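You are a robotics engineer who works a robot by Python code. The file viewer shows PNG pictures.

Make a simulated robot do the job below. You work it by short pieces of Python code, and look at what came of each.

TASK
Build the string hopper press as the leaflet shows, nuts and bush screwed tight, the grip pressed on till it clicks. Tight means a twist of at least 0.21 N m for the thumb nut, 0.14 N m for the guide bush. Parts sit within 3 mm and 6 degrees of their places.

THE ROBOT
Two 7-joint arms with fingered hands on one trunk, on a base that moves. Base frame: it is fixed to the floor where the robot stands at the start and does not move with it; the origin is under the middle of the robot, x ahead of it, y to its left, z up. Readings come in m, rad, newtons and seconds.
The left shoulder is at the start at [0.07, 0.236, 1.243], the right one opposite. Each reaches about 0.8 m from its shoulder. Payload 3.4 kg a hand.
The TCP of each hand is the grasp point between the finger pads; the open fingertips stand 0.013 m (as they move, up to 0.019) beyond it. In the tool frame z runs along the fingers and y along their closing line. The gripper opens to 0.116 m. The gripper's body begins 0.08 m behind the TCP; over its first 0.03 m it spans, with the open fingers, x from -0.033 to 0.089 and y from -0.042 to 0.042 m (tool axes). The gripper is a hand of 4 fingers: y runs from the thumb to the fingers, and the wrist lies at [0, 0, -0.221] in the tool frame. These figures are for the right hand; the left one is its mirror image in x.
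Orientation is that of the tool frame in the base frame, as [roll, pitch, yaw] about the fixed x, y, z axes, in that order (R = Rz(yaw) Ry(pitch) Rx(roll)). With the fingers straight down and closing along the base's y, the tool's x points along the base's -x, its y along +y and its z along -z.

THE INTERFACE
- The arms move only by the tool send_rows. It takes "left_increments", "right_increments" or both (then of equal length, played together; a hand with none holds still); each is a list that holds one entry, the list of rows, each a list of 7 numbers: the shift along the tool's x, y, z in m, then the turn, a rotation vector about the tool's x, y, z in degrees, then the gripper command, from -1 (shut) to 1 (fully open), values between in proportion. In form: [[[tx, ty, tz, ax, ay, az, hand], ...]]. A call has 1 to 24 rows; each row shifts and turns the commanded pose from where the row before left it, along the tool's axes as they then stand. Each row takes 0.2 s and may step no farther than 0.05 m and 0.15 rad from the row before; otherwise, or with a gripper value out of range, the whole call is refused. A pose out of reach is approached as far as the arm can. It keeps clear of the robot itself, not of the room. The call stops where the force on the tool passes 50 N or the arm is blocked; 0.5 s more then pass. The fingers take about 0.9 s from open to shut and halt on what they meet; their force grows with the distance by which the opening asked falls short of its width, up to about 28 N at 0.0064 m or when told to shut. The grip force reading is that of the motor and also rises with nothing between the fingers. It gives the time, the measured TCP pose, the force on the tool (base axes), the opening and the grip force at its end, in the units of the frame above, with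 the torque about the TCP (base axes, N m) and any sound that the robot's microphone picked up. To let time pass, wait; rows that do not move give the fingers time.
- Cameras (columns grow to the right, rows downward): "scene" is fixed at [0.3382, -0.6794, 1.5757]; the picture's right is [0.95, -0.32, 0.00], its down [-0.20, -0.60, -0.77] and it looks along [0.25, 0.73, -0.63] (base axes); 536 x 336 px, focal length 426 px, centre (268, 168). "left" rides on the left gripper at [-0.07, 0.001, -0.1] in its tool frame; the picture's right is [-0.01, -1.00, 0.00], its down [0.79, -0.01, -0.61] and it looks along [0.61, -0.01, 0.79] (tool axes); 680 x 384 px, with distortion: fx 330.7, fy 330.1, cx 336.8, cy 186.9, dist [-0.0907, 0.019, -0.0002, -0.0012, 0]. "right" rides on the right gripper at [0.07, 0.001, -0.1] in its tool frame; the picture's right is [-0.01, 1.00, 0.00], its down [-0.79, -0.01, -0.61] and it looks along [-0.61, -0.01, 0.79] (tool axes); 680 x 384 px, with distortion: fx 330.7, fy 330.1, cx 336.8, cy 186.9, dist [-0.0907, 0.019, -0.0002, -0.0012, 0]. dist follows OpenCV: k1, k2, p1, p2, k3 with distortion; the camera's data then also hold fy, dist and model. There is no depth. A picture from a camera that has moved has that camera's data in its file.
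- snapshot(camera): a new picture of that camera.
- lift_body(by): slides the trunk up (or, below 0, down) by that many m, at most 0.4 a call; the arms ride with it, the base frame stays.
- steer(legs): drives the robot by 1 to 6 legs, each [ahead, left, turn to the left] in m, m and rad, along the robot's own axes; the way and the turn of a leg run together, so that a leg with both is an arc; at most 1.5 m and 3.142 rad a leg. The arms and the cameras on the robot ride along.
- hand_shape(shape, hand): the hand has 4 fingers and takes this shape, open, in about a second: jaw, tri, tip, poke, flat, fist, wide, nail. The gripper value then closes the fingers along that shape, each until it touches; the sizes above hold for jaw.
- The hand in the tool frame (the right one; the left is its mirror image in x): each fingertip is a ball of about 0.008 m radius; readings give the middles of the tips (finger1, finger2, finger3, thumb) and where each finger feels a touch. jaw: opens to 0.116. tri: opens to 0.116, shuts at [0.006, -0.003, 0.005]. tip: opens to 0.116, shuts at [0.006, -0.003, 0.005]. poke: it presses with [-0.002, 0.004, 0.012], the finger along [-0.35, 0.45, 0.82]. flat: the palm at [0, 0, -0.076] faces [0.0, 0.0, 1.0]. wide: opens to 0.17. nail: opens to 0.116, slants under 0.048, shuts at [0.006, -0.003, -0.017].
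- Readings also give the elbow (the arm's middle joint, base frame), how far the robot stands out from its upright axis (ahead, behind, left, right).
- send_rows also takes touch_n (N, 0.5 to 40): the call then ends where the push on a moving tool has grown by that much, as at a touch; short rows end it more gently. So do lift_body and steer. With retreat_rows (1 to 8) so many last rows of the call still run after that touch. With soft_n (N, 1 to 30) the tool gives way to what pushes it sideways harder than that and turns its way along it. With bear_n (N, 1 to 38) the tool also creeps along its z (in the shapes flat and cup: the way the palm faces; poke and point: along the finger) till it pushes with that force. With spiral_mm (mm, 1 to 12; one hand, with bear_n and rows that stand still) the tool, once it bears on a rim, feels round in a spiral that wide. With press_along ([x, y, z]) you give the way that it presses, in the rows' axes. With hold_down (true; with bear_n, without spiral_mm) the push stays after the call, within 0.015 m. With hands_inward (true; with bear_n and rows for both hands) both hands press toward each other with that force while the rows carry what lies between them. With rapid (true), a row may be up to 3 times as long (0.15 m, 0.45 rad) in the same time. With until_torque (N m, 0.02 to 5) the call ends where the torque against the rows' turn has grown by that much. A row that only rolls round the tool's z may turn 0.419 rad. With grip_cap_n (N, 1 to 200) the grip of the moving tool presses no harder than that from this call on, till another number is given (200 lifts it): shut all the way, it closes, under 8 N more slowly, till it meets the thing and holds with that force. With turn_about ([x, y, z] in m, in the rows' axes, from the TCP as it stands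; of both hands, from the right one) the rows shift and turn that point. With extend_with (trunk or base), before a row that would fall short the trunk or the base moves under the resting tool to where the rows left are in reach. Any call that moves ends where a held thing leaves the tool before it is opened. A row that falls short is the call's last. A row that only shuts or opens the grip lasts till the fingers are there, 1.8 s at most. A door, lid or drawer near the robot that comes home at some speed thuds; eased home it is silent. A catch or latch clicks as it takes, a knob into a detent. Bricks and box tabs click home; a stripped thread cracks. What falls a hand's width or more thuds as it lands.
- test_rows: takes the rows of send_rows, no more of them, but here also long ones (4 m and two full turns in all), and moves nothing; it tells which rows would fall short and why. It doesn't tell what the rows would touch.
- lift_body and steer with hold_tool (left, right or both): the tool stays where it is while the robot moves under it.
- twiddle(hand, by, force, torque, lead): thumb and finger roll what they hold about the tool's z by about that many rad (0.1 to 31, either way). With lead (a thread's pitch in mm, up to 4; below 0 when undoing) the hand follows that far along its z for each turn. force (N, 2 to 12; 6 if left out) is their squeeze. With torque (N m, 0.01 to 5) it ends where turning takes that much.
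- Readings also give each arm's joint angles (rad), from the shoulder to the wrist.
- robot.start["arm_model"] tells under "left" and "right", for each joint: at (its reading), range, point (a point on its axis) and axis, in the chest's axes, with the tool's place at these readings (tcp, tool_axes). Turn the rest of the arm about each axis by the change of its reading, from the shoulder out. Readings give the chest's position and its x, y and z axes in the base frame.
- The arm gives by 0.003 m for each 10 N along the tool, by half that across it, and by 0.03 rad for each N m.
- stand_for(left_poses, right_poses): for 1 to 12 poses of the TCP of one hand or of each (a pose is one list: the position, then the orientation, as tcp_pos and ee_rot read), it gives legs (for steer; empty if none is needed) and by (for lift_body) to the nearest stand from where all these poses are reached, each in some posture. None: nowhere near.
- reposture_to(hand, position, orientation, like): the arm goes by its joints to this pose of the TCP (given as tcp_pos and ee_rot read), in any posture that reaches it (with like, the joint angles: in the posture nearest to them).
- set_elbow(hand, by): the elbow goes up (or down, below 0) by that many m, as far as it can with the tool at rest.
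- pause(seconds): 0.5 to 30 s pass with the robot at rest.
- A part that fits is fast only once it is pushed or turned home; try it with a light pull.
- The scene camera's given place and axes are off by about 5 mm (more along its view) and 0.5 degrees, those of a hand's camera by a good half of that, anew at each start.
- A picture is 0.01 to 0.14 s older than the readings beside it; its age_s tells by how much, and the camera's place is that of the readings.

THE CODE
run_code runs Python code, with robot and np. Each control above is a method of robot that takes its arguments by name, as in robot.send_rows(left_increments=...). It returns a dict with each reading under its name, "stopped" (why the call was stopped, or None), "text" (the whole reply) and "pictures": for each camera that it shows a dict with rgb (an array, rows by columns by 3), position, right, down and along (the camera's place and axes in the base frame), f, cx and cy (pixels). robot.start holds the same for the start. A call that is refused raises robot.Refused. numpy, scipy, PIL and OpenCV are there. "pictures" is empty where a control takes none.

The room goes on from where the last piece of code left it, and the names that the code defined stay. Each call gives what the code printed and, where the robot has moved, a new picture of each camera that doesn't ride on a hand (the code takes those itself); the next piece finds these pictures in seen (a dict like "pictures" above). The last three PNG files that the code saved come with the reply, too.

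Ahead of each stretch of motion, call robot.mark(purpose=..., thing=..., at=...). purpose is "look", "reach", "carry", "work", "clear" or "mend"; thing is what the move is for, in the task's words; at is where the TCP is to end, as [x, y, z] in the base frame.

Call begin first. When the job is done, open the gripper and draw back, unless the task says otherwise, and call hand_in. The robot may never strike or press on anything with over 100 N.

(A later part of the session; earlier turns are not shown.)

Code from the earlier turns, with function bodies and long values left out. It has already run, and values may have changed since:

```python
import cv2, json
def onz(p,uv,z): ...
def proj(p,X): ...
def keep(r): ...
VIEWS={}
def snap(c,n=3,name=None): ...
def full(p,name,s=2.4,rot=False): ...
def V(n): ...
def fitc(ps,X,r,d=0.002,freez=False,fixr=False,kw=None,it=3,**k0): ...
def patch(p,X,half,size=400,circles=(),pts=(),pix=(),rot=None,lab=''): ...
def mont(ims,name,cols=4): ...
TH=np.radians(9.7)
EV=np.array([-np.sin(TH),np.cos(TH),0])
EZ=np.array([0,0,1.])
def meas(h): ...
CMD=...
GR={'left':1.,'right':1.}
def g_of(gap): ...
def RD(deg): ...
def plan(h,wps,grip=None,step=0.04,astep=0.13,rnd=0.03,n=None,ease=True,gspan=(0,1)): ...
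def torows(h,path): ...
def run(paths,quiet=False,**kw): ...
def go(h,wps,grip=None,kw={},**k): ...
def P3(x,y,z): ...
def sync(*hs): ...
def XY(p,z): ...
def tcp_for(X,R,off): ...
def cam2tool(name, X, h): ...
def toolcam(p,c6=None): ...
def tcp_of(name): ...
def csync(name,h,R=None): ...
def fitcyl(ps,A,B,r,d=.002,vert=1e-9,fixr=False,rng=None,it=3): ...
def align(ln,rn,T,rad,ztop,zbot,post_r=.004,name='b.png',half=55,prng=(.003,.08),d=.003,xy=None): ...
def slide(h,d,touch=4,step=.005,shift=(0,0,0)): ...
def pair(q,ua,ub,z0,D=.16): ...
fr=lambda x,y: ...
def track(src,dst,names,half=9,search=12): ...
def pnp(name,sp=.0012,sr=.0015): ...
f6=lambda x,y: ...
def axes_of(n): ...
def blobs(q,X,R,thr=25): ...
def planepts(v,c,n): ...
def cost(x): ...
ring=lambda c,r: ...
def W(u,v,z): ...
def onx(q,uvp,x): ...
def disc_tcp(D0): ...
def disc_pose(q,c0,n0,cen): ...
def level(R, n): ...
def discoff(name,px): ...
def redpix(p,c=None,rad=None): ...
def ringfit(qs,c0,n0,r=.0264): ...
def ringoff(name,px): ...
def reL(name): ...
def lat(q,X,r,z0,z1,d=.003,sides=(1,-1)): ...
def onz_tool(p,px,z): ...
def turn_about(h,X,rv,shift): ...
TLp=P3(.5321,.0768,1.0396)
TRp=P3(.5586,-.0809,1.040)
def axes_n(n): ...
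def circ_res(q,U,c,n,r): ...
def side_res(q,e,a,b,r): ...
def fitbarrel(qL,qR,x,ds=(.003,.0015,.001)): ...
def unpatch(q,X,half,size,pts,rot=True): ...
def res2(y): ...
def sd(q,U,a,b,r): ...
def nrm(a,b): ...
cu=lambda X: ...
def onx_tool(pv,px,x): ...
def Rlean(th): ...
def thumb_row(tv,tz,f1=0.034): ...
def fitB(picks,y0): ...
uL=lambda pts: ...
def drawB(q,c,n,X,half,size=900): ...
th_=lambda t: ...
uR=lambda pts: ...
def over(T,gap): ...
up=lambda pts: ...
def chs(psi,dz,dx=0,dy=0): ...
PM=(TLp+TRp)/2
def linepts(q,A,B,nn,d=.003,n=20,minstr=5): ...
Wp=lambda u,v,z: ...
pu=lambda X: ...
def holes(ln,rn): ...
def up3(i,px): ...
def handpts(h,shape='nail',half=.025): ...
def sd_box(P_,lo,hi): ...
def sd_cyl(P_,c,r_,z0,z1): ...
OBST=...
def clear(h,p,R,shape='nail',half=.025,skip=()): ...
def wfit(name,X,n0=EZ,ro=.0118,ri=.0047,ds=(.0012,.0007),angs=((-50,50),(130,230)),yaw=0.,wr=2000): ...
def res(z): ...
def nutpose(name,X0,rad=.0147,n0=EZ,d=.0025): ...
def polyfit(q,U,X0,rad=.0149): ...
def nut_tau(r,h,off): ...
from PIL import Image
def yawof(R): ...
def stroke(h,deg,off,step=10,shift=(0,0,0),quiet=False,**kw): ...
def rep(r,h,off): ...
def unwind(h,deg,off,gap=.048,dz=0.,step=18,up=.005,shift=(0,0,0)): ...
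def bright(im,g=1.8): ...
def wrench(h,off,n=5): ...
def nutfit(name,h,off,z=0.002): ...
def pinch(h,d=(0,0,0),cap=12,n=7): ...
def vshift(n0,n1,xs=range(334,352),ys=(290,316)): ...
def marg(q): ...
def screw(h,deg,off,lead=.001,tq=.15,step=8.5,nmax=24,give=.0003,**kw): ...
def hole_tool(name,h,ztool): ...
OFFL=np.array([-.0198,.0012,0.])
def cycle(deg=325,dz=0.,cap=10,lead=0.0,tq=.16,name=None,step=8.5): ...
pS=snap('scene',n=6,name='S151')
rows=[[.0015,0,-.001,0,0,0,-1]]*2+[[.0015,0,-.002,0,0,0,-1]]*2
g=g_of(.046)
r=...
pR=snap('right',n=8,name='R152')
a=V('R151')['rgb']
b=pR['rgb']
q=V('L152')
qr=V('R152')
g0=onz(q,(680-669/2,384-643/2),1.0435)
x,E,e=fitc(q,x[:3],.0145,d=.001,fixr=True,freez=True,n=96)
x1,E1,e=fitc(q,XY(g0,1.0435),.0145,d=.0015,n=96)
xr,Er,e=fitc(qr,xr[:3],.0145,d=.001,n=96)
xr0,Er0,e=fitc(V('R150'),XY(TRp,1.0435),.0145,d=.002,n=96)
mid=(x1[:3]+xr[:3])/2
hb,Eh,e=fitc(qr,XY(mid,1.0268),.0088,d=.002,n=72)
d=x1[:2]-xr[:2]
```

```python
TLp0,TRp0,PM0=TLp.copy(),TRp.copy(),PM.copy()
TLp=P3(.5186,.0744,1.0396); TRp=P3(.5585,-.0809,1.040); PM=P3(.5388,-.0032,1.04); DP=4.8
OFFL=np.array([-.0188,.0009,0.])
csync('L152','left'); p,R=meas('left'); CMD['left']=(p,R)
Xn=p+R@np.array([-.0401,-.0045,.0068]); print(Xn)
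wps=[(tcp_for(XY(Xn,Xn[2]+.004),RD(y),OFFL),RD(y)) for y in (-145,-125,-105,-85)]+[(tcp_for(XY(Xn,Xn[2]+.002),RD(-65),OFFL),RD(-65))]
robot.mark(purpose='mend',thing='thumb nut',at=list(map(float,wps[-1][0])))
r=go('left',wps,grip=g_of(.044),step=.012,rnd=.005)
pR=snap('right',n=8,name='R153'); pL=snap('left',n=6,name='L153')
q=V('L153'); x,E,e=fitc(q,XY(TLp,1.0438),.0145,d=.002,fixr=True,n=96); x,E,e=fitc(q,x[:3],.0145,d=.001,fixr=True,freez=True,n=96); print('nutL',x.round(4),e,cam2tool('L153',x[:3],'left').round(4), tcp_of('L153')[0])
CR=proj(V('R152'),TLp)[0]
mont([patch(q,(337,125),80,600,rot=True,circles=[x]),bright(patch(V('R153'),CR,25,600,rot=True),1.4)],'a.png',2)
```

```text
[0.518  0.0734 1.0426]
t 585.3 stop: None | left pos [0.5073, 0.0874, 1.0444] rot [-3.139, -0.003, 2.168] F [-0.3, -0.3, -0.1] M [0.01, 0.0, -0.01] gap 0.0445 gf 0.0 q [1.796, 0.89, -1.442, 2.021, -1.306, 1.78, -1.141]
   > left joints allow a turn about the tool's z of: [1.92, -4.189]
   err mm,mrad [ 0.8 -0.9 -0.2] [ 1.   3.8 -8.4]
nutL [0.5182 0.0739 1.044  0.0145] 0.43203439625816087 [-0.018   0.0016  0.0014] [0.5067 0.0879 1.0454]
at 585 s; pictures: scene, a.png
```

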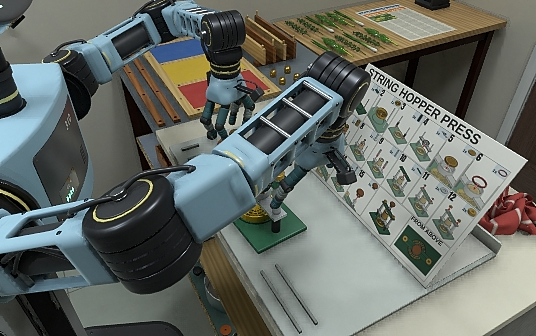

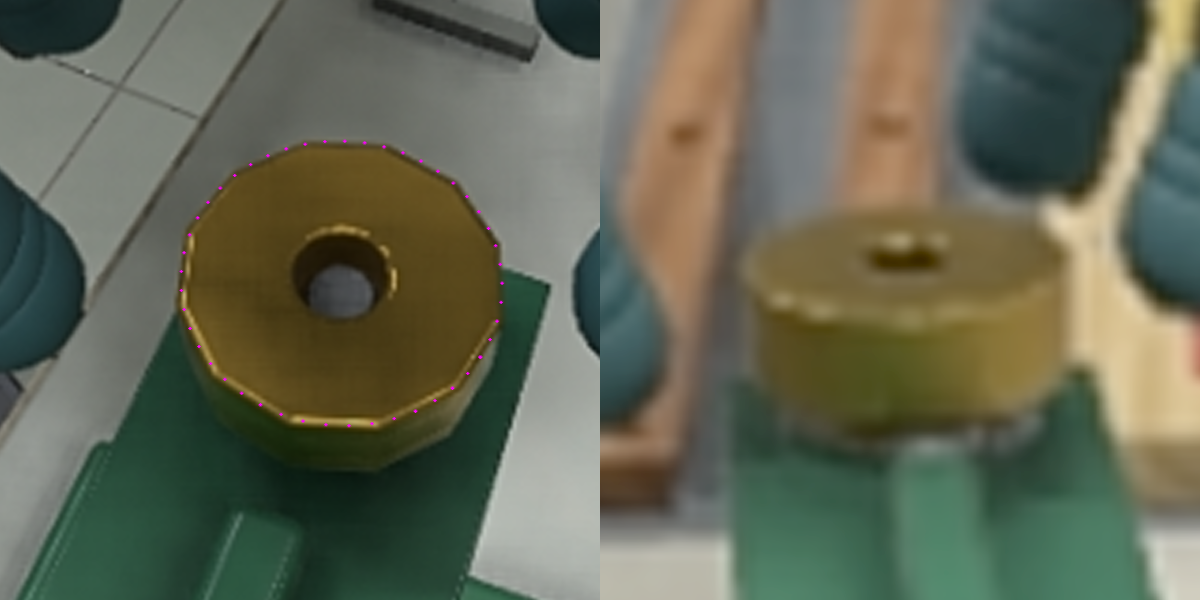

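```python
OFFL=np.array([-.0186,.0009,0.])
robot.mark(purpose='work',thing='thumb nut',at=[0.515,0.092,1.0428])
r=pinch('left',(.0006,.0006,.0018),cap=20); rep(r,'left',OFFL)
pL=snap('left',n=4,name='L154'); print(hole_tool('L154','left',-.0004).round(4))
if np.hypot(*r['left_force'][:2])<3.5:
    r=screw('left',24,OFFL,lead=0.,tq=.25,step=3)
F,M,t1=wrench('left',OFFL,3)
pR=snap('right',n=8,name='R155'); pL=snap('left',n=4,name='L155'); print(hole_tool('L155','left',-.0004).round(4))
mont([patch(V('L154'),(337,125),80,500,rot=True),patch(V('L155'),(337,125),80,500,rot=True),bright(patch(V('R155'),CR,25,500,rot=True),1.4)],'a.png',3)
```

```text
t 588.1 stop: None yaw -65.6 axis [0.5181 0.074  1.0413] F [ 0.3 -0.7  0.8] Ftool [-0.7 -0.1 -0.8] M [0.03, -0.05, -0.06] tau -0.057 gf 19.3
    touch [[-0.0176, 0.0148, 0.0041], None, None, [-0.0188, -0.0143, 0.0033]] tips [[-0.0193, 0.0201, 0.0043], [0.0187, 0.0046, 0.0031], [0.0185, -0.0055, 0.0026], [-0.0176, -0.0189, 0.0024]]
   > left joints allow a turn about the tool's z of: [1.745, -4.189]
[-0.0188  0.001  -0.0004]
t 590.7 stop: stopped in row 7 (left hand): the torque grew by the amount asked; the commanded pose is now the measured one yaw -83.4 axis [0.5189 0.0743 1.0423] F [-0.3  1.3  0.5] Ftool [ 1.3  0.1 -0.5] M [0.01, 0.0, 0.22] tau 0.217 gf 19.8
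    touch [[-0.0195, 0.0141, 0.004], None, None, [-0.0191, -0.0139, 0.0039]] tips [[-0.0183, 0.0185, 0.0034], [0.0187, 0.0046, 0.0031], [0.0185, -0.0055, 0.0026], [-0.0189, -0.0189, 0.0034]]
   > left joints allow a turn about the tool's z of: [1.571, -4.538]
   > stopped in row 7 (left hand): the torque grew by the amount asked; the commanded pose is now the measured one
halt
F [-0.33  0.58  0.03] Ftool [ 0.65 -0.15 -0.02] M [0.037 0.003 0.223] Mz [0.19, 0.24, 0.24] tau 0.226
[-0.0189  0.0008 -0.0004]
at 592 s; pictures: scene, a.png
```

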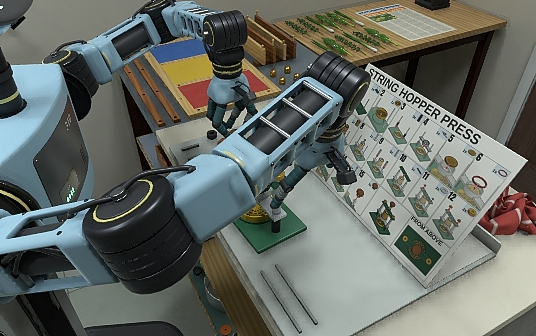

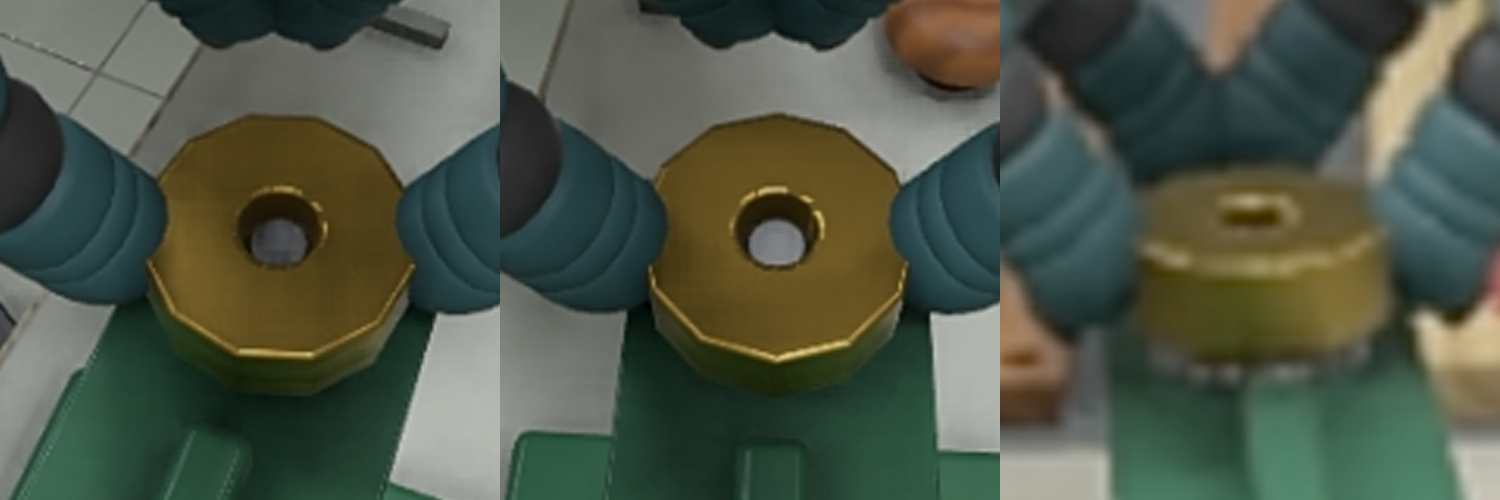

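```python
r=screw('left',15,OFFL,lead=0.,tq=.14,step=2.5,grip_cap_n=23)
F,M,t1=wrench('left',OFFL,3)
pR=snap('right',n=8,name='R156'); pL=snap('left',n=4,name='L156'); print(hole_tool('L156','left',-.0004).round(4))
mont([patch(V('L155'),(337,125),80,500,rot=True),patch(V('L156'),(337,125),80,500,rot=True),bright(patch(V('R156'),CR,25,500,rot=True),1.4)],'a.png',3)
```

```text
t 593.8 stop: stopped in row 4 (left hand): the torque grew by the amount asked; the commanded pose is now the measured one yaw -89.9 axis [0.5188 0.0739 1.0424] F [-0.5 -0.3  0.4] Ftool [-0.2 -0.5 -0.4] M [-0.01, -0.01, 0.25] tau 0.260 gf 22.6
    touch [[-0.0191, 0.0141, 0.0035], None, None, [-0.0184, -0.0135, 0.0021]] tips [[-0.0183, 0.0185, 0.0034], [0.0187, 0.0046, 0.0031], [0.0185, -0.0055, 0.0026], [-0.0189, -0.0189, 0.0034]]
   > left joints allow a turn about the tool's z of: [1.396, -4.712]
   > stopped in row 4 (left hand): the torque grew by the amount asked; the commanded pose is now the measured one
halt
F [-1.09 -1.11 -0.01] Ftool [-0.92 -1.26  0.01] M [ 0.027 -0.01   0.283] Mz [0.3, 0.25, 0.3] tau 0.308
[-0.0191  0.0007 -0.0004]
at 595 s; pictures: scene, a.png
```

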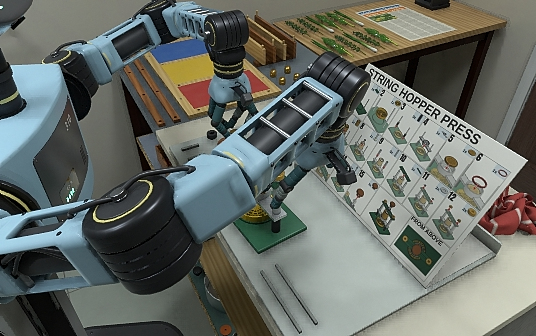

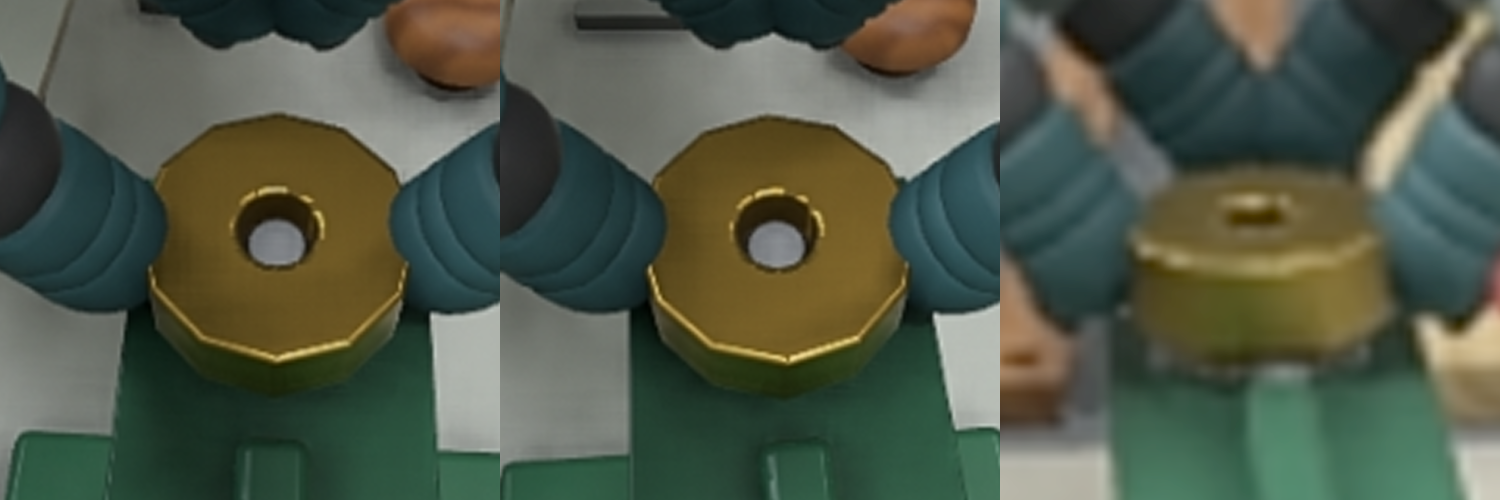

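```python
B0=P3(.5091,.3212,.8837)
ims=[]
for n in list(VIEWS):
    p=VIEWS[n]
    if p['cam']=='scene': continue
    try: q=V(n)
    except Exception: continue
    d=np.linalg.norm(B0-q['position']); 
    if (B0-q['position'])@q['along']<0.3*d: continue
    u=proj(q,B0)[0]
    if 20<u[0]<660 and 15<u[1]<370:
        D=(B0-q['position'])/d; ims.append((round(d,3),n,round(float(np.degrees(np.arcsin(-D[2]))))))
print(sorted(ims)[:40])
```

```text
[(np.float64(0.169), 'L5', 48), (np.float64(0.186), 'L26', 24), (np.float64(0.186), 'L27', 24), (np.float64(0.186), 'L28', 23), (np.float64(0.195), 'L29', 29), (np.float64(0.197), 'L22', 23), (np.float64(0.198), 'L23', 23), (np.float64(0.199), 'L25', 27), (np.float64(0.199), 'L4', 51), (np.float64(0.202), 'L24', 26), (np.float64(0.226), 'L21', 33), (np.float64(0.227), 'L137', 34), (np.float64(0.227), 'L76', 44), (np.float64(0.228), 'L3', 57), (np.float64(0.238), 'L10', 32), (np.float64(0.239), 'L11', 32), (np.float64(0.255), 'L75', 51), (np.float64(0.281), 'L9', 44), (np.float64(0.299), 'L80', 39), (np.float64(0.313), 'L16', 21), (np.float64(0.373), 'L83', 44), (np.float64(0.374), 'L15', 39), (np.float64(0.375), 'L151', 45), (np.float64(0.376), 'L143', 44), (np.float64(0.376), 'L149', 44), (np.float64(0.377), 'L142', 44), (np.float64(0.377), 'L145', 44), (np.float64(0.377), 'L147', 44), (np.float64(0.377), 'L152', 45), (np.float64(0.379), 'L150', 44), (np.float64(0.392), 'L154', 41), (np.float64(0.394), 'L153', 41), (np.float64(0.396), 'L155', 41), (np.float64(0.396), 'L156', 41), (np.float64(0.416), 'L1', 56), (np.float64(0.417), 'L2', 56), (np.float64(0.422), 'R39', 25), (np.float64(0.423), 'L92', 42), (np.float64(0.427), 'R38', 27), (np.float64(0.442), 'R41', 30)]
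at 595 s; pictures: none, as the robot has not moved
```

```python
names=['L5','L26','L28','L29','L22','L4','L21','L137']
mont([bright(patch(V(n),B0-EZ*.008,50,400,lab=n),2.0) for n in names],'a.png',4)
q=V('L151'); 
def cr(p,box,s,rot=True):
    im=p['rgb'][::-1,::-1] if rot else p['rgb']; return cv2.resize(im[box[1]:box[3],box[0]:box[2]],None,fx=s,fy=s,interpolation=cv2.INTER_CUBIC)
Image.fromarray(cr(V('L152'),(420,120,680,280),5)).save('b.png')
```

```text
at 595 s; pictures: a.png, b.png
```

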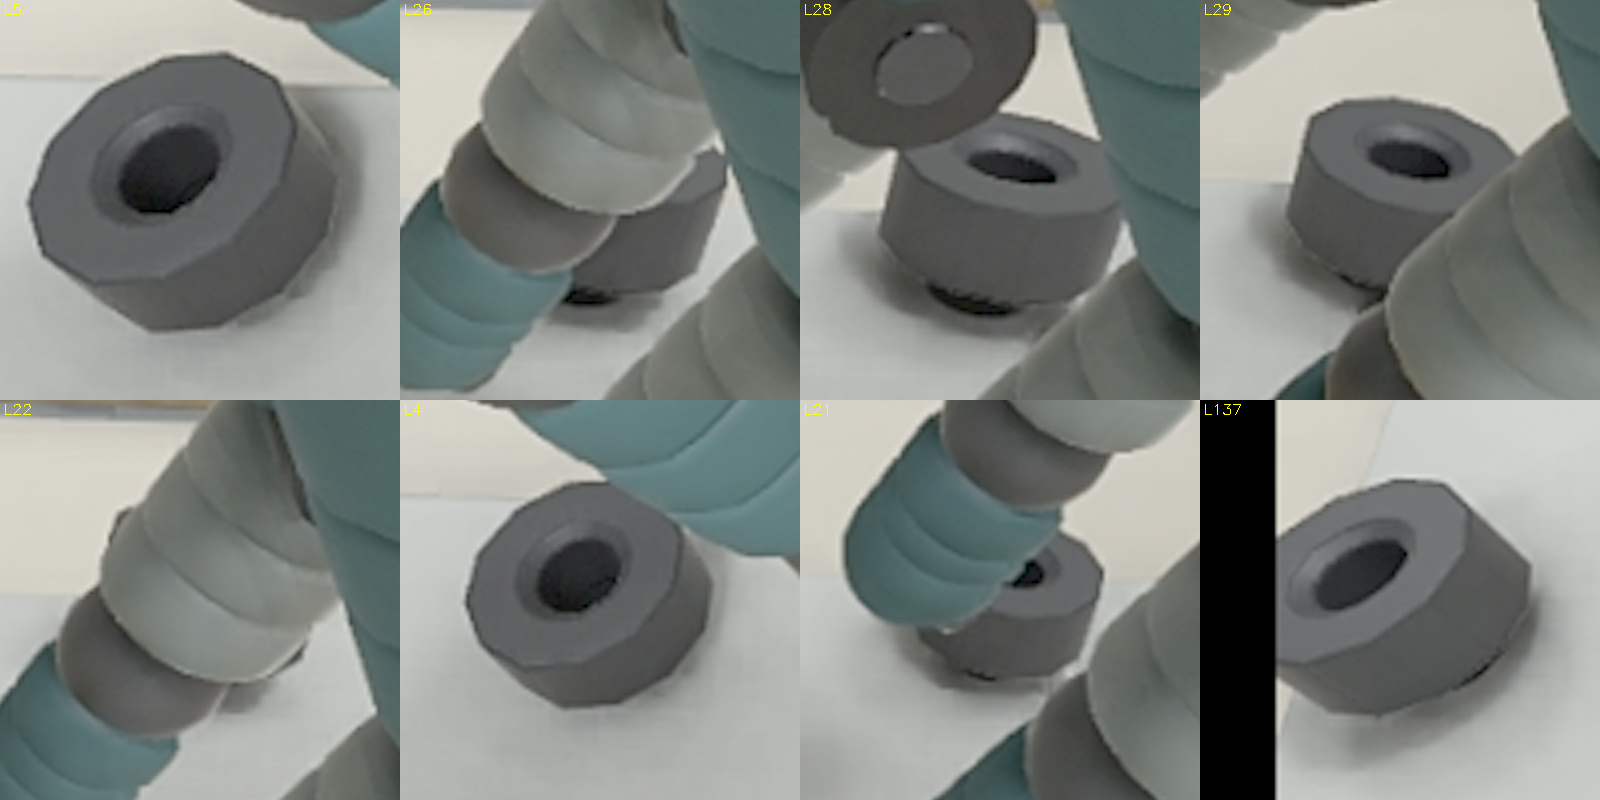

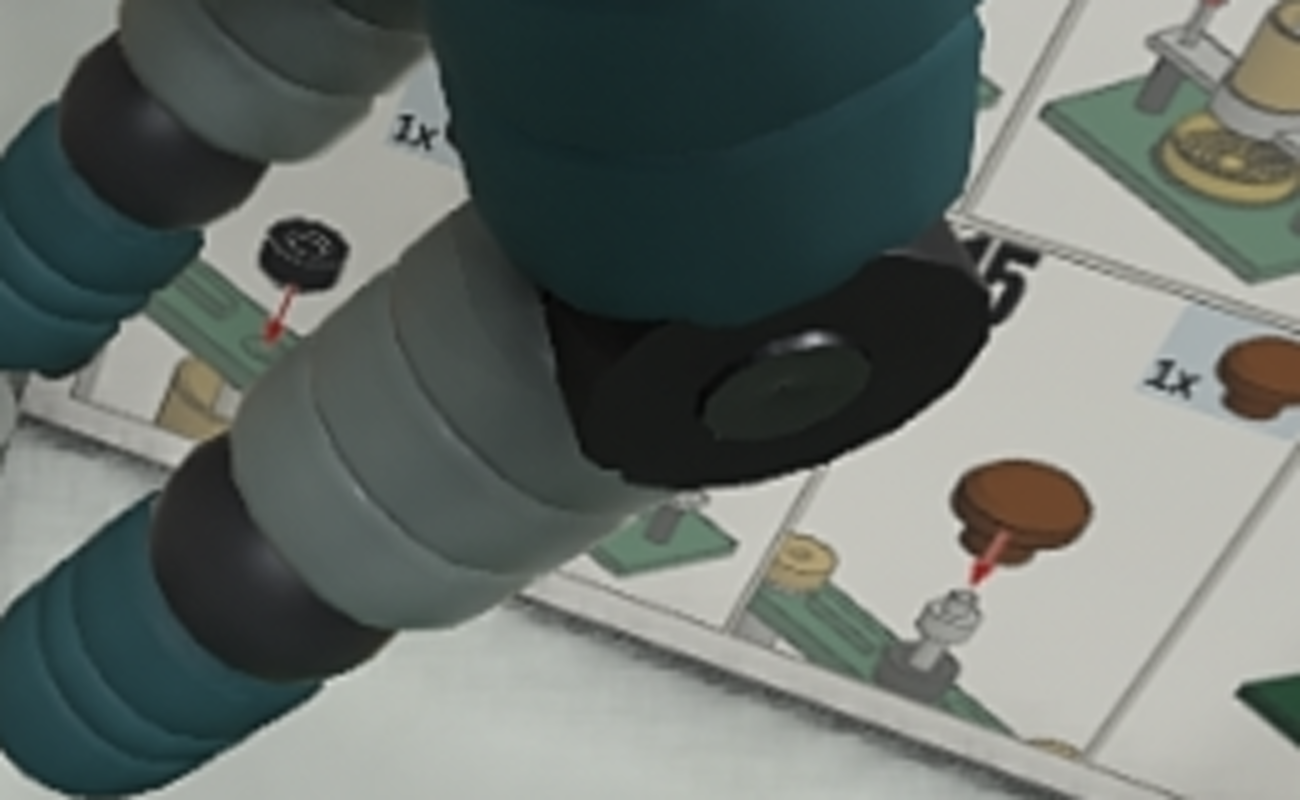

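```python
qs=[V(n) for n in ('L5','L4','L137','L76','L3','L75')]
x,E,e=fitc(qs,B0,.0145,d=.002,freez=True,n=96); x,E,e=fitc(qs,x[:3],x[3],d=.001,freez=True,n=96); print('top',x.round(4),e)
BT=x.copy()
ims=[]
for n in ('L5','L137','L28','L4'):
    q=V(n); y,E,e=fitc(q,x[:3],x[3],d=.002,n=96); print(n,y.round(4))
    ims.append(bright(patch(q,B0-EZ*.008,45,600,lab=n,circles=[y,[y[0],y[1],y[2]-.012,y[3]],[y[0],y[1],.8633,.008],[y[0],y[1],y[2],.0055]]),2.0))
mont(ims,'a.png',2)
```

```text
top [0.5086 0.3214 0.8842 0.0144] 0.358677759739506
L5 [0.5084 0.3215 0.8842 0.0144]
L137 [0.5086 0.3212 0.8842 0.0145]
L28 [0.507  0.3186 0.8842 0.0146]
L4 [0.5084 0.3213 0.8842 0.0144]
at 595 s; pictures: a.png
```

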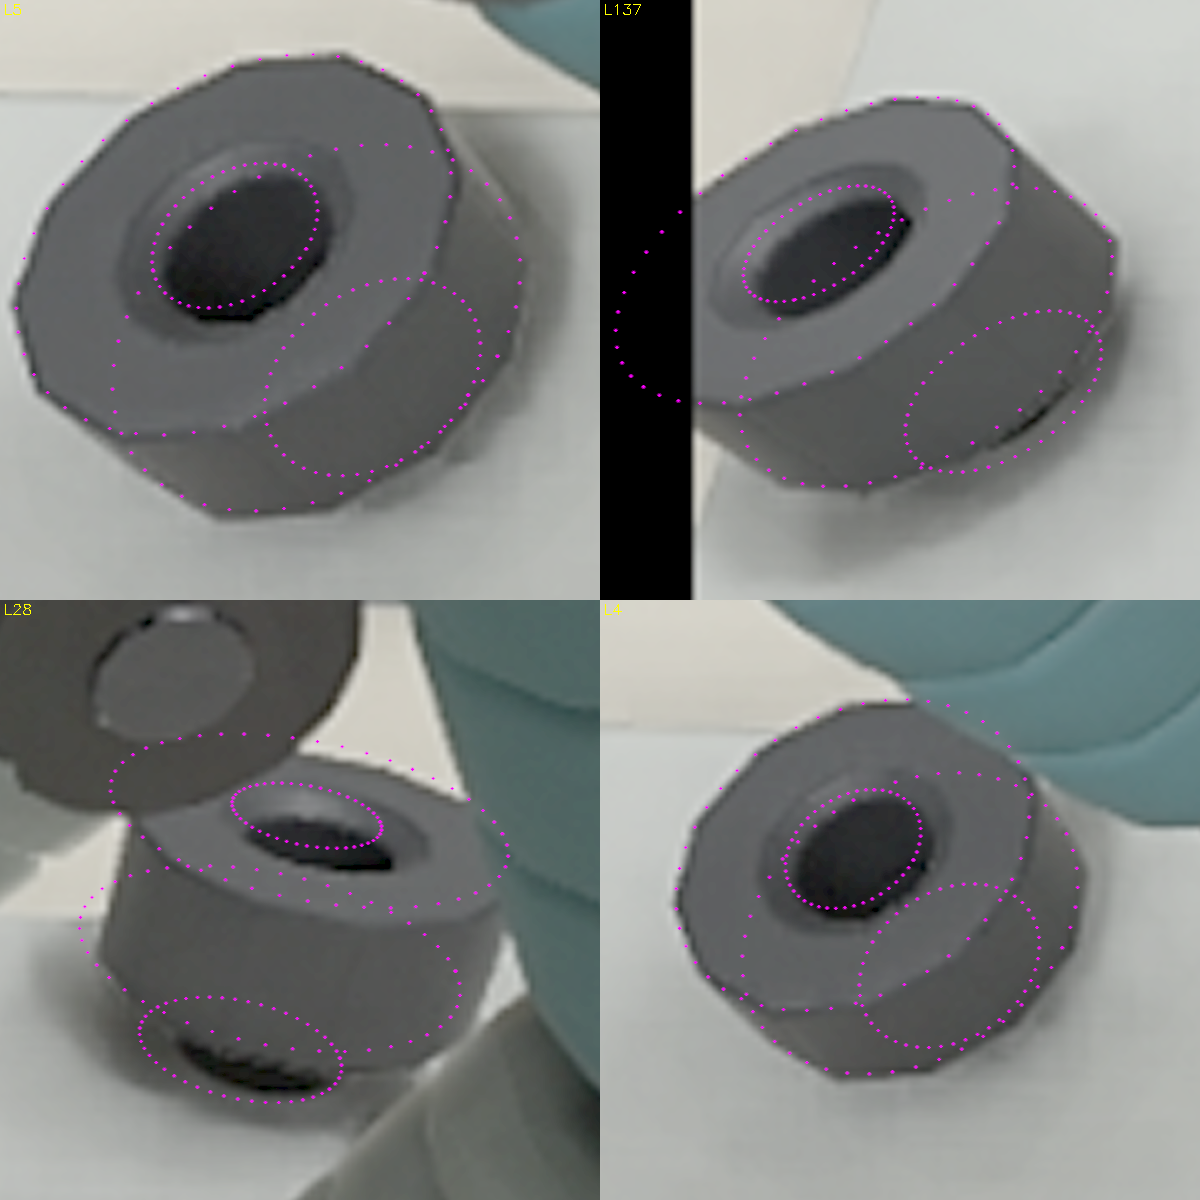

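```python
ns=[n for n in VIEWS if n[0] in 'LR' and n[1:].isdigit() and 86<=int(n[1:])<=108]
print(ns)
ims=[]
for n in ns:
    im=cv2.resize(VIEWS[n]['rgb'][::-1,::-1],(340,192),interpolation=cv2.INTER_AREA).copy(); cv2.putText(im,n,(3,14),0,.5,(255,255,0),1); ims.append(im)
mont(ims,'a.png',5)
```

```text
['L86', 'L87', 'R87', 'L88', 'R88', 'L89', 'R89', 'L90', 'R90', 'L91', 'R91', 'R92', 'L92', 'R93', 'L93', 'L94', 'L95', 'L96', 'R96', 'L97', 'R97', 'L98', 'R98', 'L99', 'R99', 'L100', 'R100', 'R101', 'R102', 'R103', 'L104', 'R104', 'L105', 'R105', 'L106', 'R106', 'R107', 'L107', 'R108']
at 595 s; pictures: a.png
```

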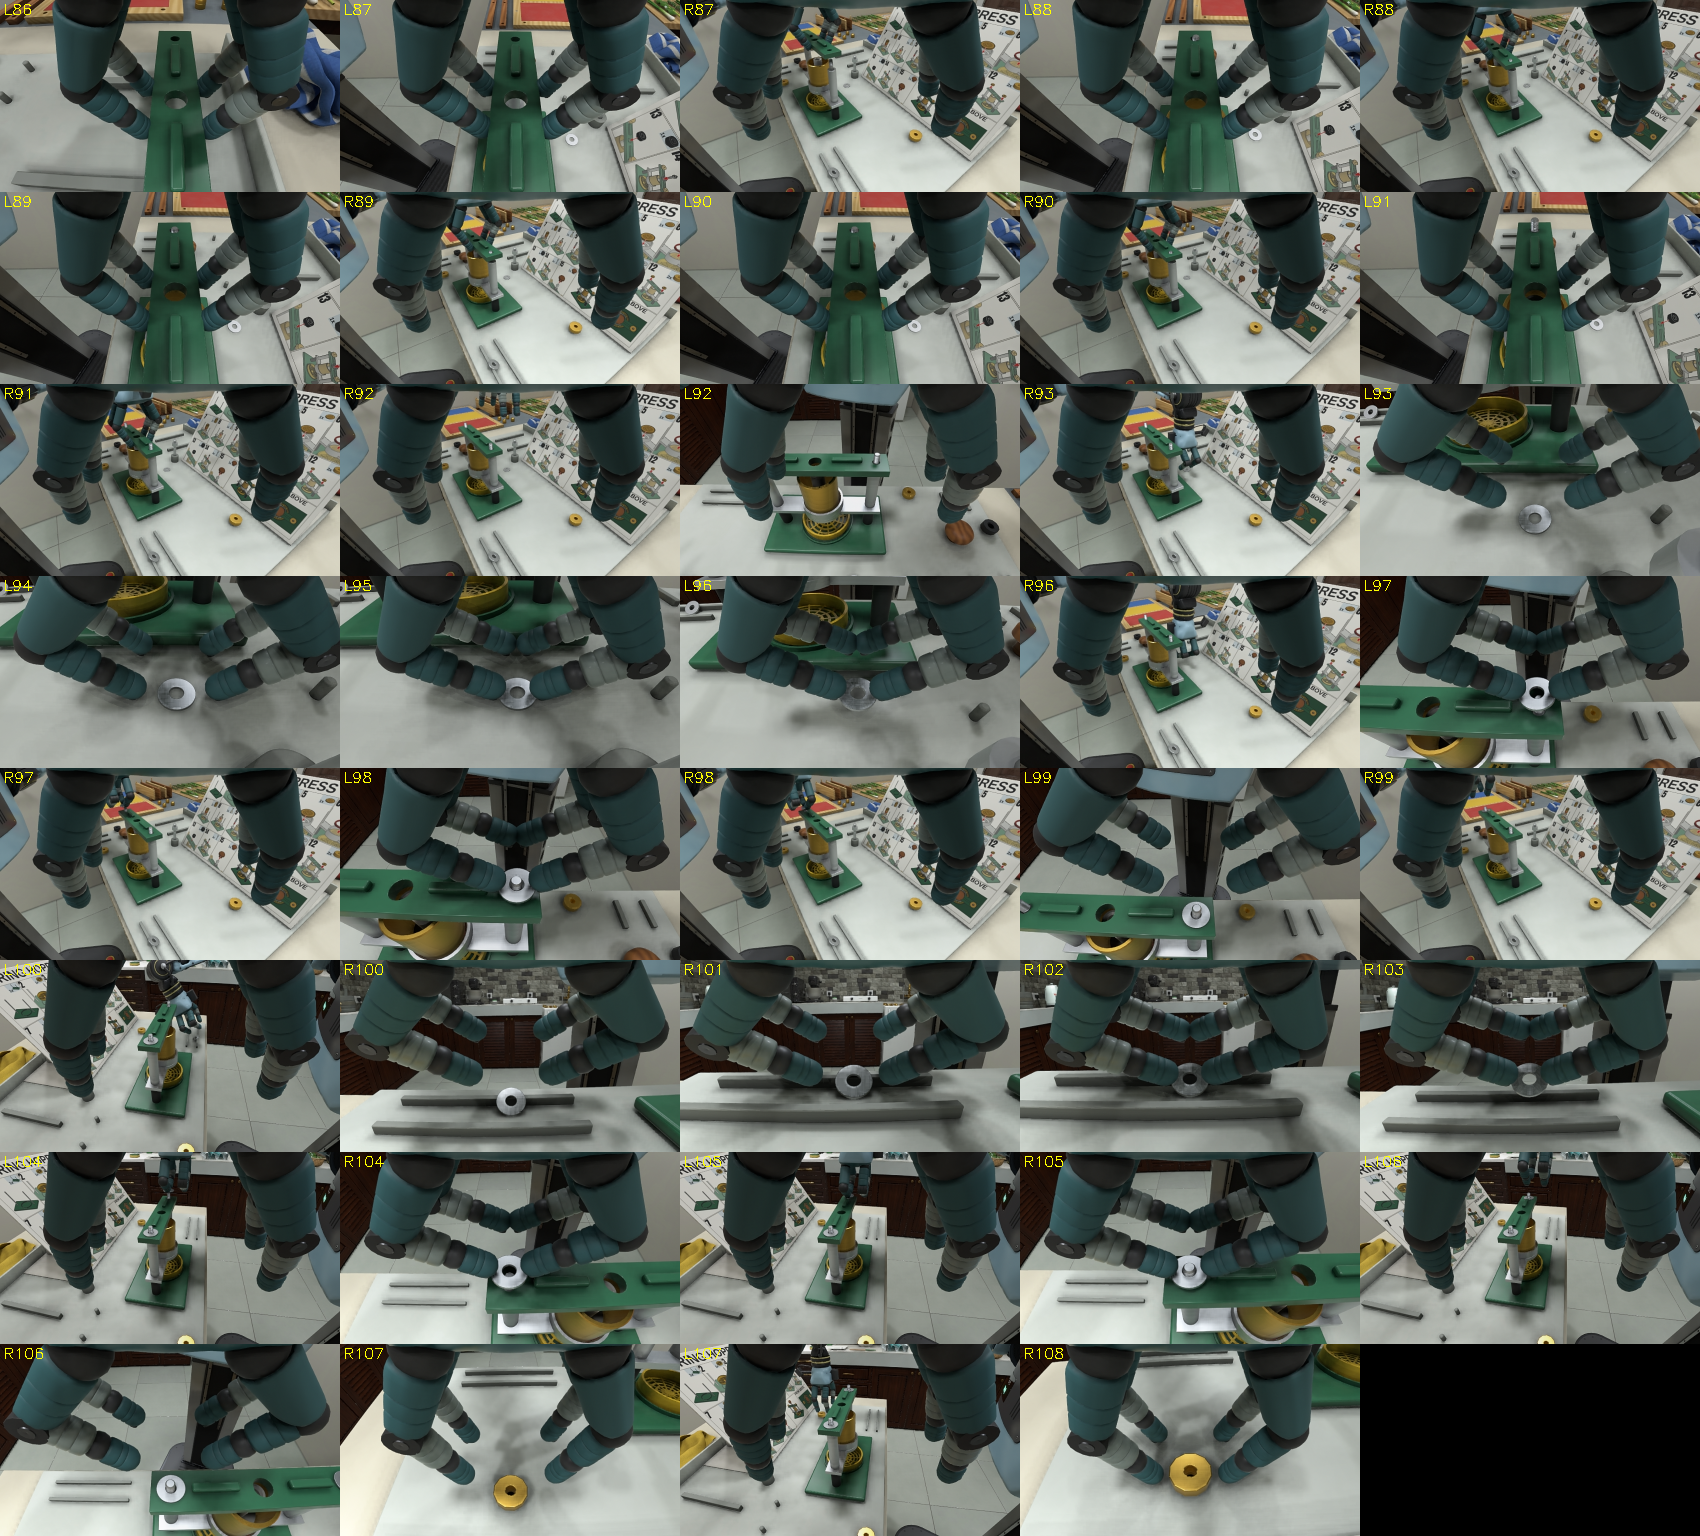

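```python
ims=[bright(patch(V('L97'),(290,150),90,600,rot=True),1.6),bright(patch(V('R97'),TLp0+EZ*.012,30,600),1.6),bright(patch(V('L99'),(330,150),130,600,rot=True),1.6),bright(patch(V('R104'),(340,150),90,600,rot=True),1.6),bright(patch(V('L104'),TRp0+EZ*.012,35,600),1.6),bright(patch(V('R99'),TLp0+EZ*.03,40,600),1.6)]
mont(ims,'a.png',3)
```

```text
at 595 s; pictures: a.png
```

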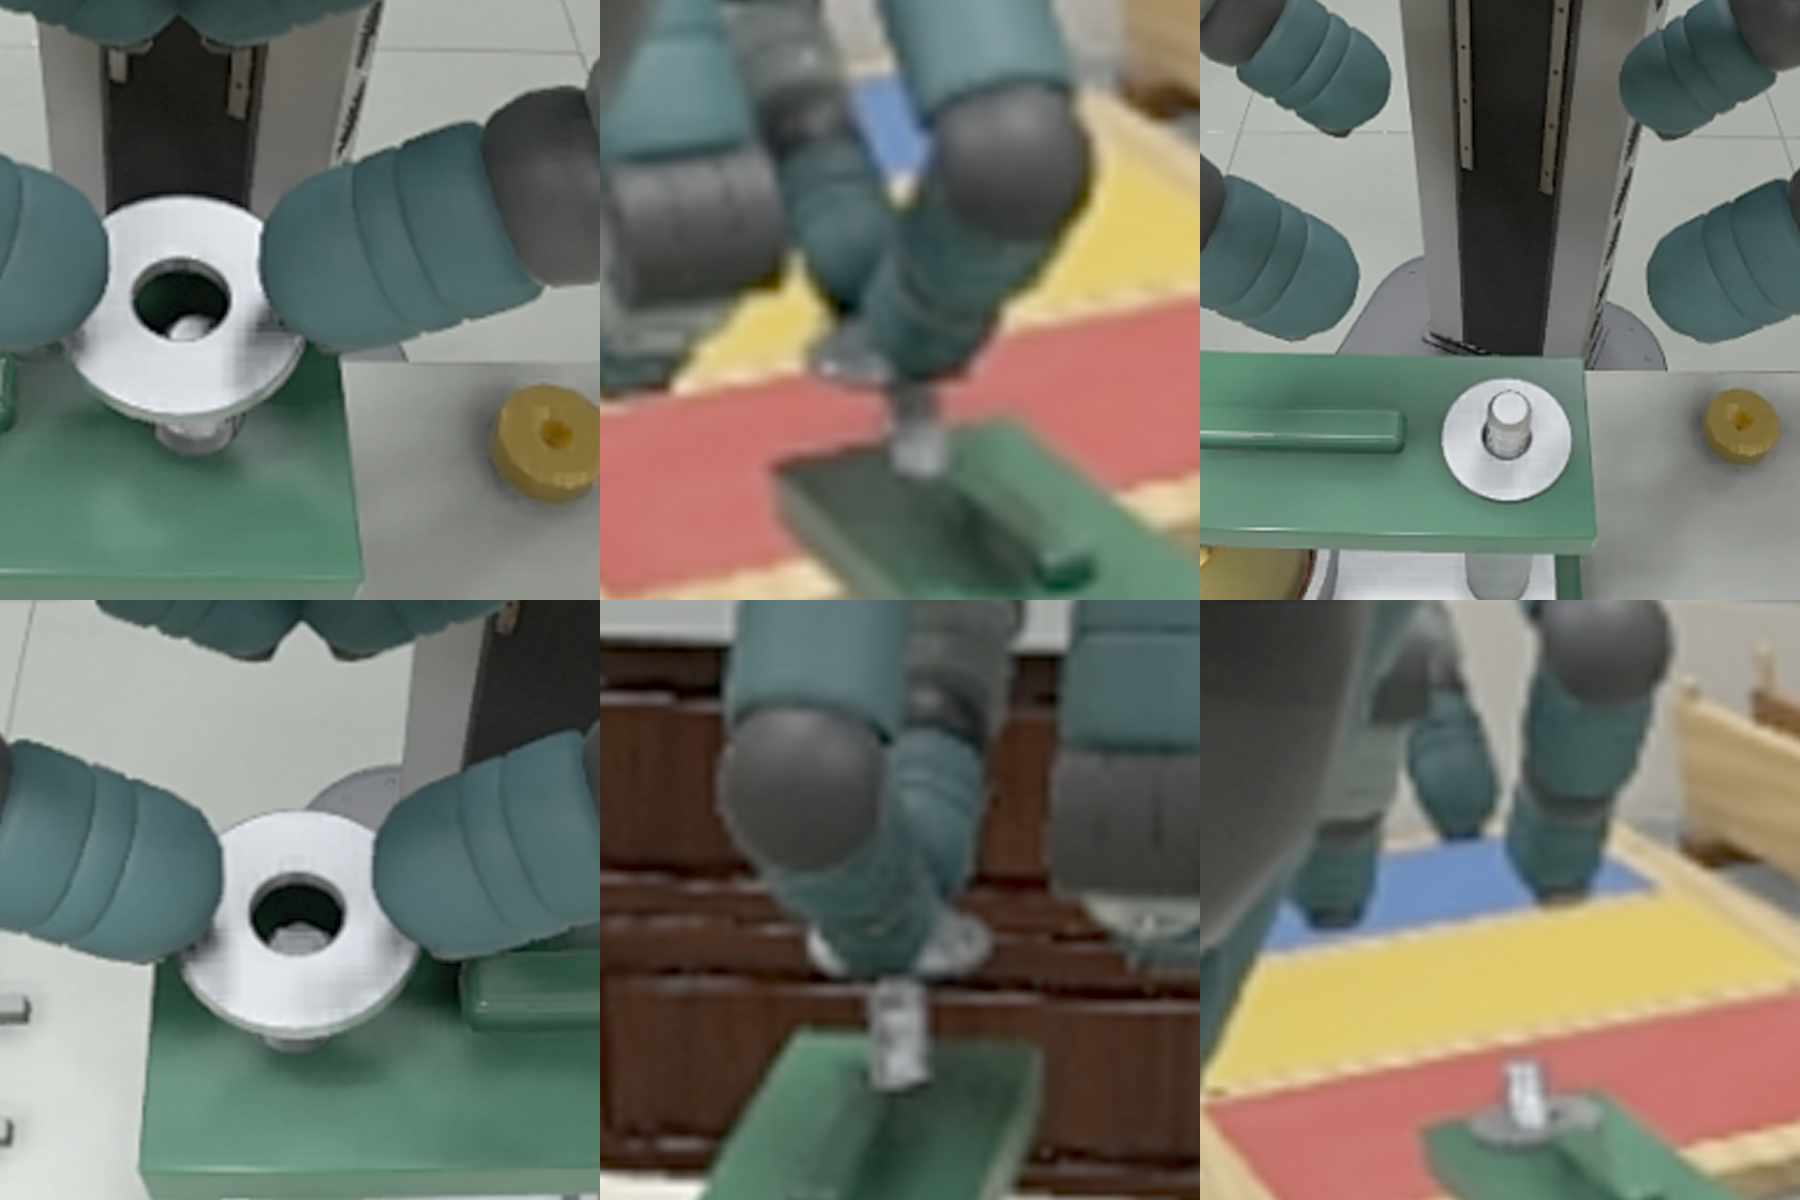

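```python
robot.mark(purpose='work',thing='thumb nut',at=list(map(float,meas('left')[0])))
p0,R0_=meas('left'); print(p0,yawof(R0_))
r=robot.twiddle(hand='left',by=0.12,force=6); keep(r); sync('left')
print(r['text'])
pR=snap('right',n=6,name='R157'); pL=snap('left',n=4,name='L157')
mont([patch(V('L156'),(337,150),130,500,rot=True),patch(V('L157'),(337,150),130,500,rot=True),bright(patch(V('R157'),CR,40,500,rot=True),1.4)],'a.png',3)
```

```text
[0.5149 0.0923 1.0426] -90.29102626634977
time: 600.5
left_tcp_pos: [0.5144, 0.0924, 1.0424]
left_ee_rot: [-3.136, -0.002, 1.596]
left_force: [-1.3, 0.1, -0.4]
left_mean force: [1.15, 1.05, 0.07]
left_moment: [-0.01, 0.02, -0.02]
left_finger_gap: 0.0208
left_grasp_force: 0.0
left_shape: tip
left_fingertips: [[-0.019, 0.0256, 0.0049], [0.0198, 0.0103, 0.0035], [0.0199, -0.0102, 0.0045], [-0.0186, -0.0193, 0.0041]]
left_joint angles: [1.731, 0.894, -1.382, 2.002, -1.339, 1.813, -1.738]
left_elbow: [0.4288, 0.3751, 1.1888]
right_tcp_pos: [0.5728, -0.1759, 1.0893]
right_ee_rot: [-3.141, 0.261, -1.409]
right_force: [0.1, 0.3, 0.4]
right_mean force: [-0.34, -0.06, 0.15]
right_moment: [0.02, -0.01, -0.01]
right_finger_gap: 0.1157
right_grasp_force: 0.0
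right_shape: tip
right_fingertips: [[0.0194, 0.0663, 0.0049], [-0.0192, 0.0659, 0.0048], [-0.0192, -0.0661, 0.0036], [0.0178, -0.0657, 0.0045]]
right_joint angles: [1.988, 0.391, -1.744, 1.175, -0.97, 1.607, 0.403]
right_elbow: [0.3088, -0.3648, 1.2526]
trunk travel left (down, up): [-0.656, 0.284]
robot x, y, heading: [0.074, 0.0168, -0.234]
stands out: [0.607, 0.263, 0.499, 0.384]
chest position: [0.0805, 0.0153, 1.1504]
chest axes: [[0.973, -0.2307, -0.0031], [0.2307, 0.973, -0.0005], [0.0032, -0.0003, 1.0]]
fingers rolled: 0.122
strokes: 1
at 601 s; pictures: scene, a.png
```

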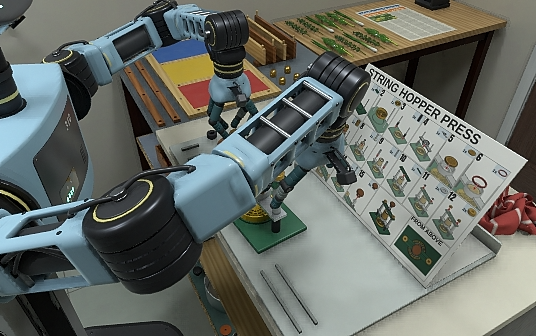

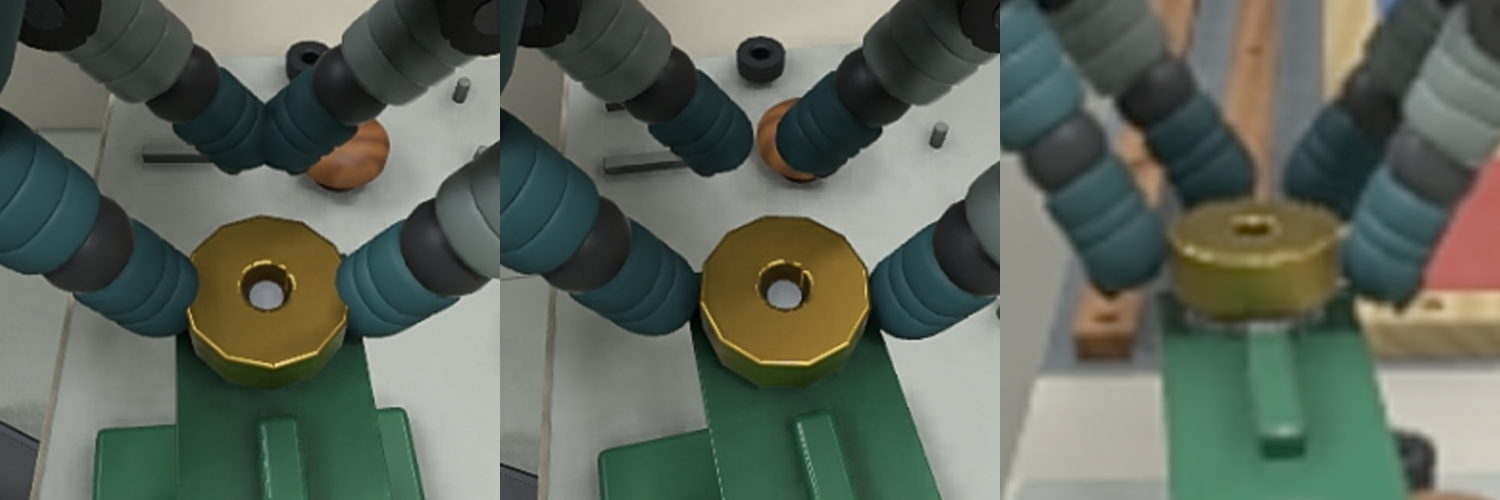

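```python
q=V('L5'); U=unpatch(q,B0-EZ*.008,45,600,[(345,55),(432,97),(462,175),(425,277),(343,368),(240,427),(122,435),(37,392),(13,307),(48,210),(132,120),(237,65)],rot=q['down'][2]>0.1)
Cc=np.array([onz(q,k,.8842) for k in U]); cc=Cc.mean(0); ang=np.degrees(np.arctan2(*(Cc-cc)[:,1::-1].T)); print(cc.round(4),np.linalg.norm((Cc-cc)[:,:2],axis=1).mean().round(4),(ang%30).round(1))
av=np.degrees(np.angle(np.exp(1j*np.radians(ang*12)).mean()))/12; print('vertex at',av,'flat normal at',av+15,'-> RD yaw mod 30',(av+15-np.degrees(TH)-90)%30)
print(OBST.keys())
for y in (-100,-85,-70,-55):
    R=RD(y); print(y,clear('left',tcp_for(XY(BT,.8817),R,[-.019,0,-.0165]),R,'nail',.03))
```

```text
[0.5088 0.3212 0.8842] 0.0146 [ 1.3 29.2  0.6  0.2 30.   2.2  1.1  1.1  2.1  3.   1.6  1.7]
vertex at 1.1789288945150804 flat normal at 16.17892889451508 -> RD yaw mod 30 6.478928894515079
dict_keys(['plate', 'mat', 'barrel', 'frame', 'holder', 'rod', 'leaflet', 'knob'])
-100 [(np.float64(38.0), 'knob', 0), (np.float64(157.9), 'frame', 2), (np.float64(158.5), 'plate', 2)]
-85 [(np.float64(43.2), 'knob', 2), (np.float64(158.8), 'frame', 2), (np.float64(159.5), 'plate', 2)]
-70 [(np.float64(42.4), 'knob', 0), (np.float64(157.1), 'frame', 2), (np.float64(158.1), 'plate', 2)]
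-55 [(np.float64(34.5), 'knob', 0), (np.float64(161.1), 'plate', 2), (np.float64(162.0), 'frame', 2)]
at 601 s; pictures: none, as the robot has not moved
```

```python
Rb=RD(-53.5); tg=tcp_for(XY(BT,.897),Rb,[-.0188,.0009,0])
robot.mark(purpose='reach',thing='guide bush',at=[float(tg[0]),float(tg[1]),.866])
r=robot.hand_shape(shape='nail',hand='left'); keep(r); GR['left']=1.; sync('left')
p,R=CMD['left']
path=plan('left',[(p+EV*.07+EZ*.012,RD(-88)),(XY(p*.25+tg*.75,1.01),RD(-68)),(XY(tg,.94),Rb),(tg,Rb)],g_of(.044),rnd=.035,gspan=(.25,.8))
print(len(path),robot.test_rows(left_increments=[torows('left',path)])['text'])
r=run({'left':path}); print(r['left_fingertips'])
pL=snap('left',n=6,name='L158'); q=V('L158')
x,E,e=fitc(q,BT[:3],.0144,d=.003,fixr=True,n=96); x,E,e=fitc(q,x[:3],.0144,d=.001,n=96)
print(x.round(4),e,cam2tool('L158',x[:3],'left').round(4),tcp_of('L158')[0].round(4))
mont([bright(patch(q,x[:3],130,700,circles=[x]),1.6)],'a.png',2)
```

```text
10 every row is in reach
left fingertips at the last pose, as now bent (base frame): [[0.554, 0.368, 0.892], [0.526, 0.393, 0.892], [0.437, 0.301, 0.892], [0.464, 0.274, 0.892]]
t 604.7 stop: None | left pos [0.4961, 0.3338, 0.8966] rot [-3.141, 0.0, 2.378] F [0.2, -0.4, -0.2] M [-0.01, -0.03, -0.02] gap 0.0436 gf 0.1 q [1.408, 1.756, -1.518, 2.203, -1.613, 1.466, -1.653]
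   > left joints allow a turn about the tool's z of: [1.222, -4.538]
   err mm,mrad [ 1.7  0.1 -0.4] [-0.4  0.4  0.9]
[[-0.0192, 0.0271, -0.015], [0.0195, 0.0271, -0.0152], [0.0187, -0.0267, -0.0155], [-0.0188, -0.0273, -0.0154]]
[0.5081 0.3198 0.8842 0.0145] 0.44450941757852375 [-0.0179  0.0003  0.0127] [0.4949 0.332  0.897 ]
at 605 s; pictures: scene, a.png
```

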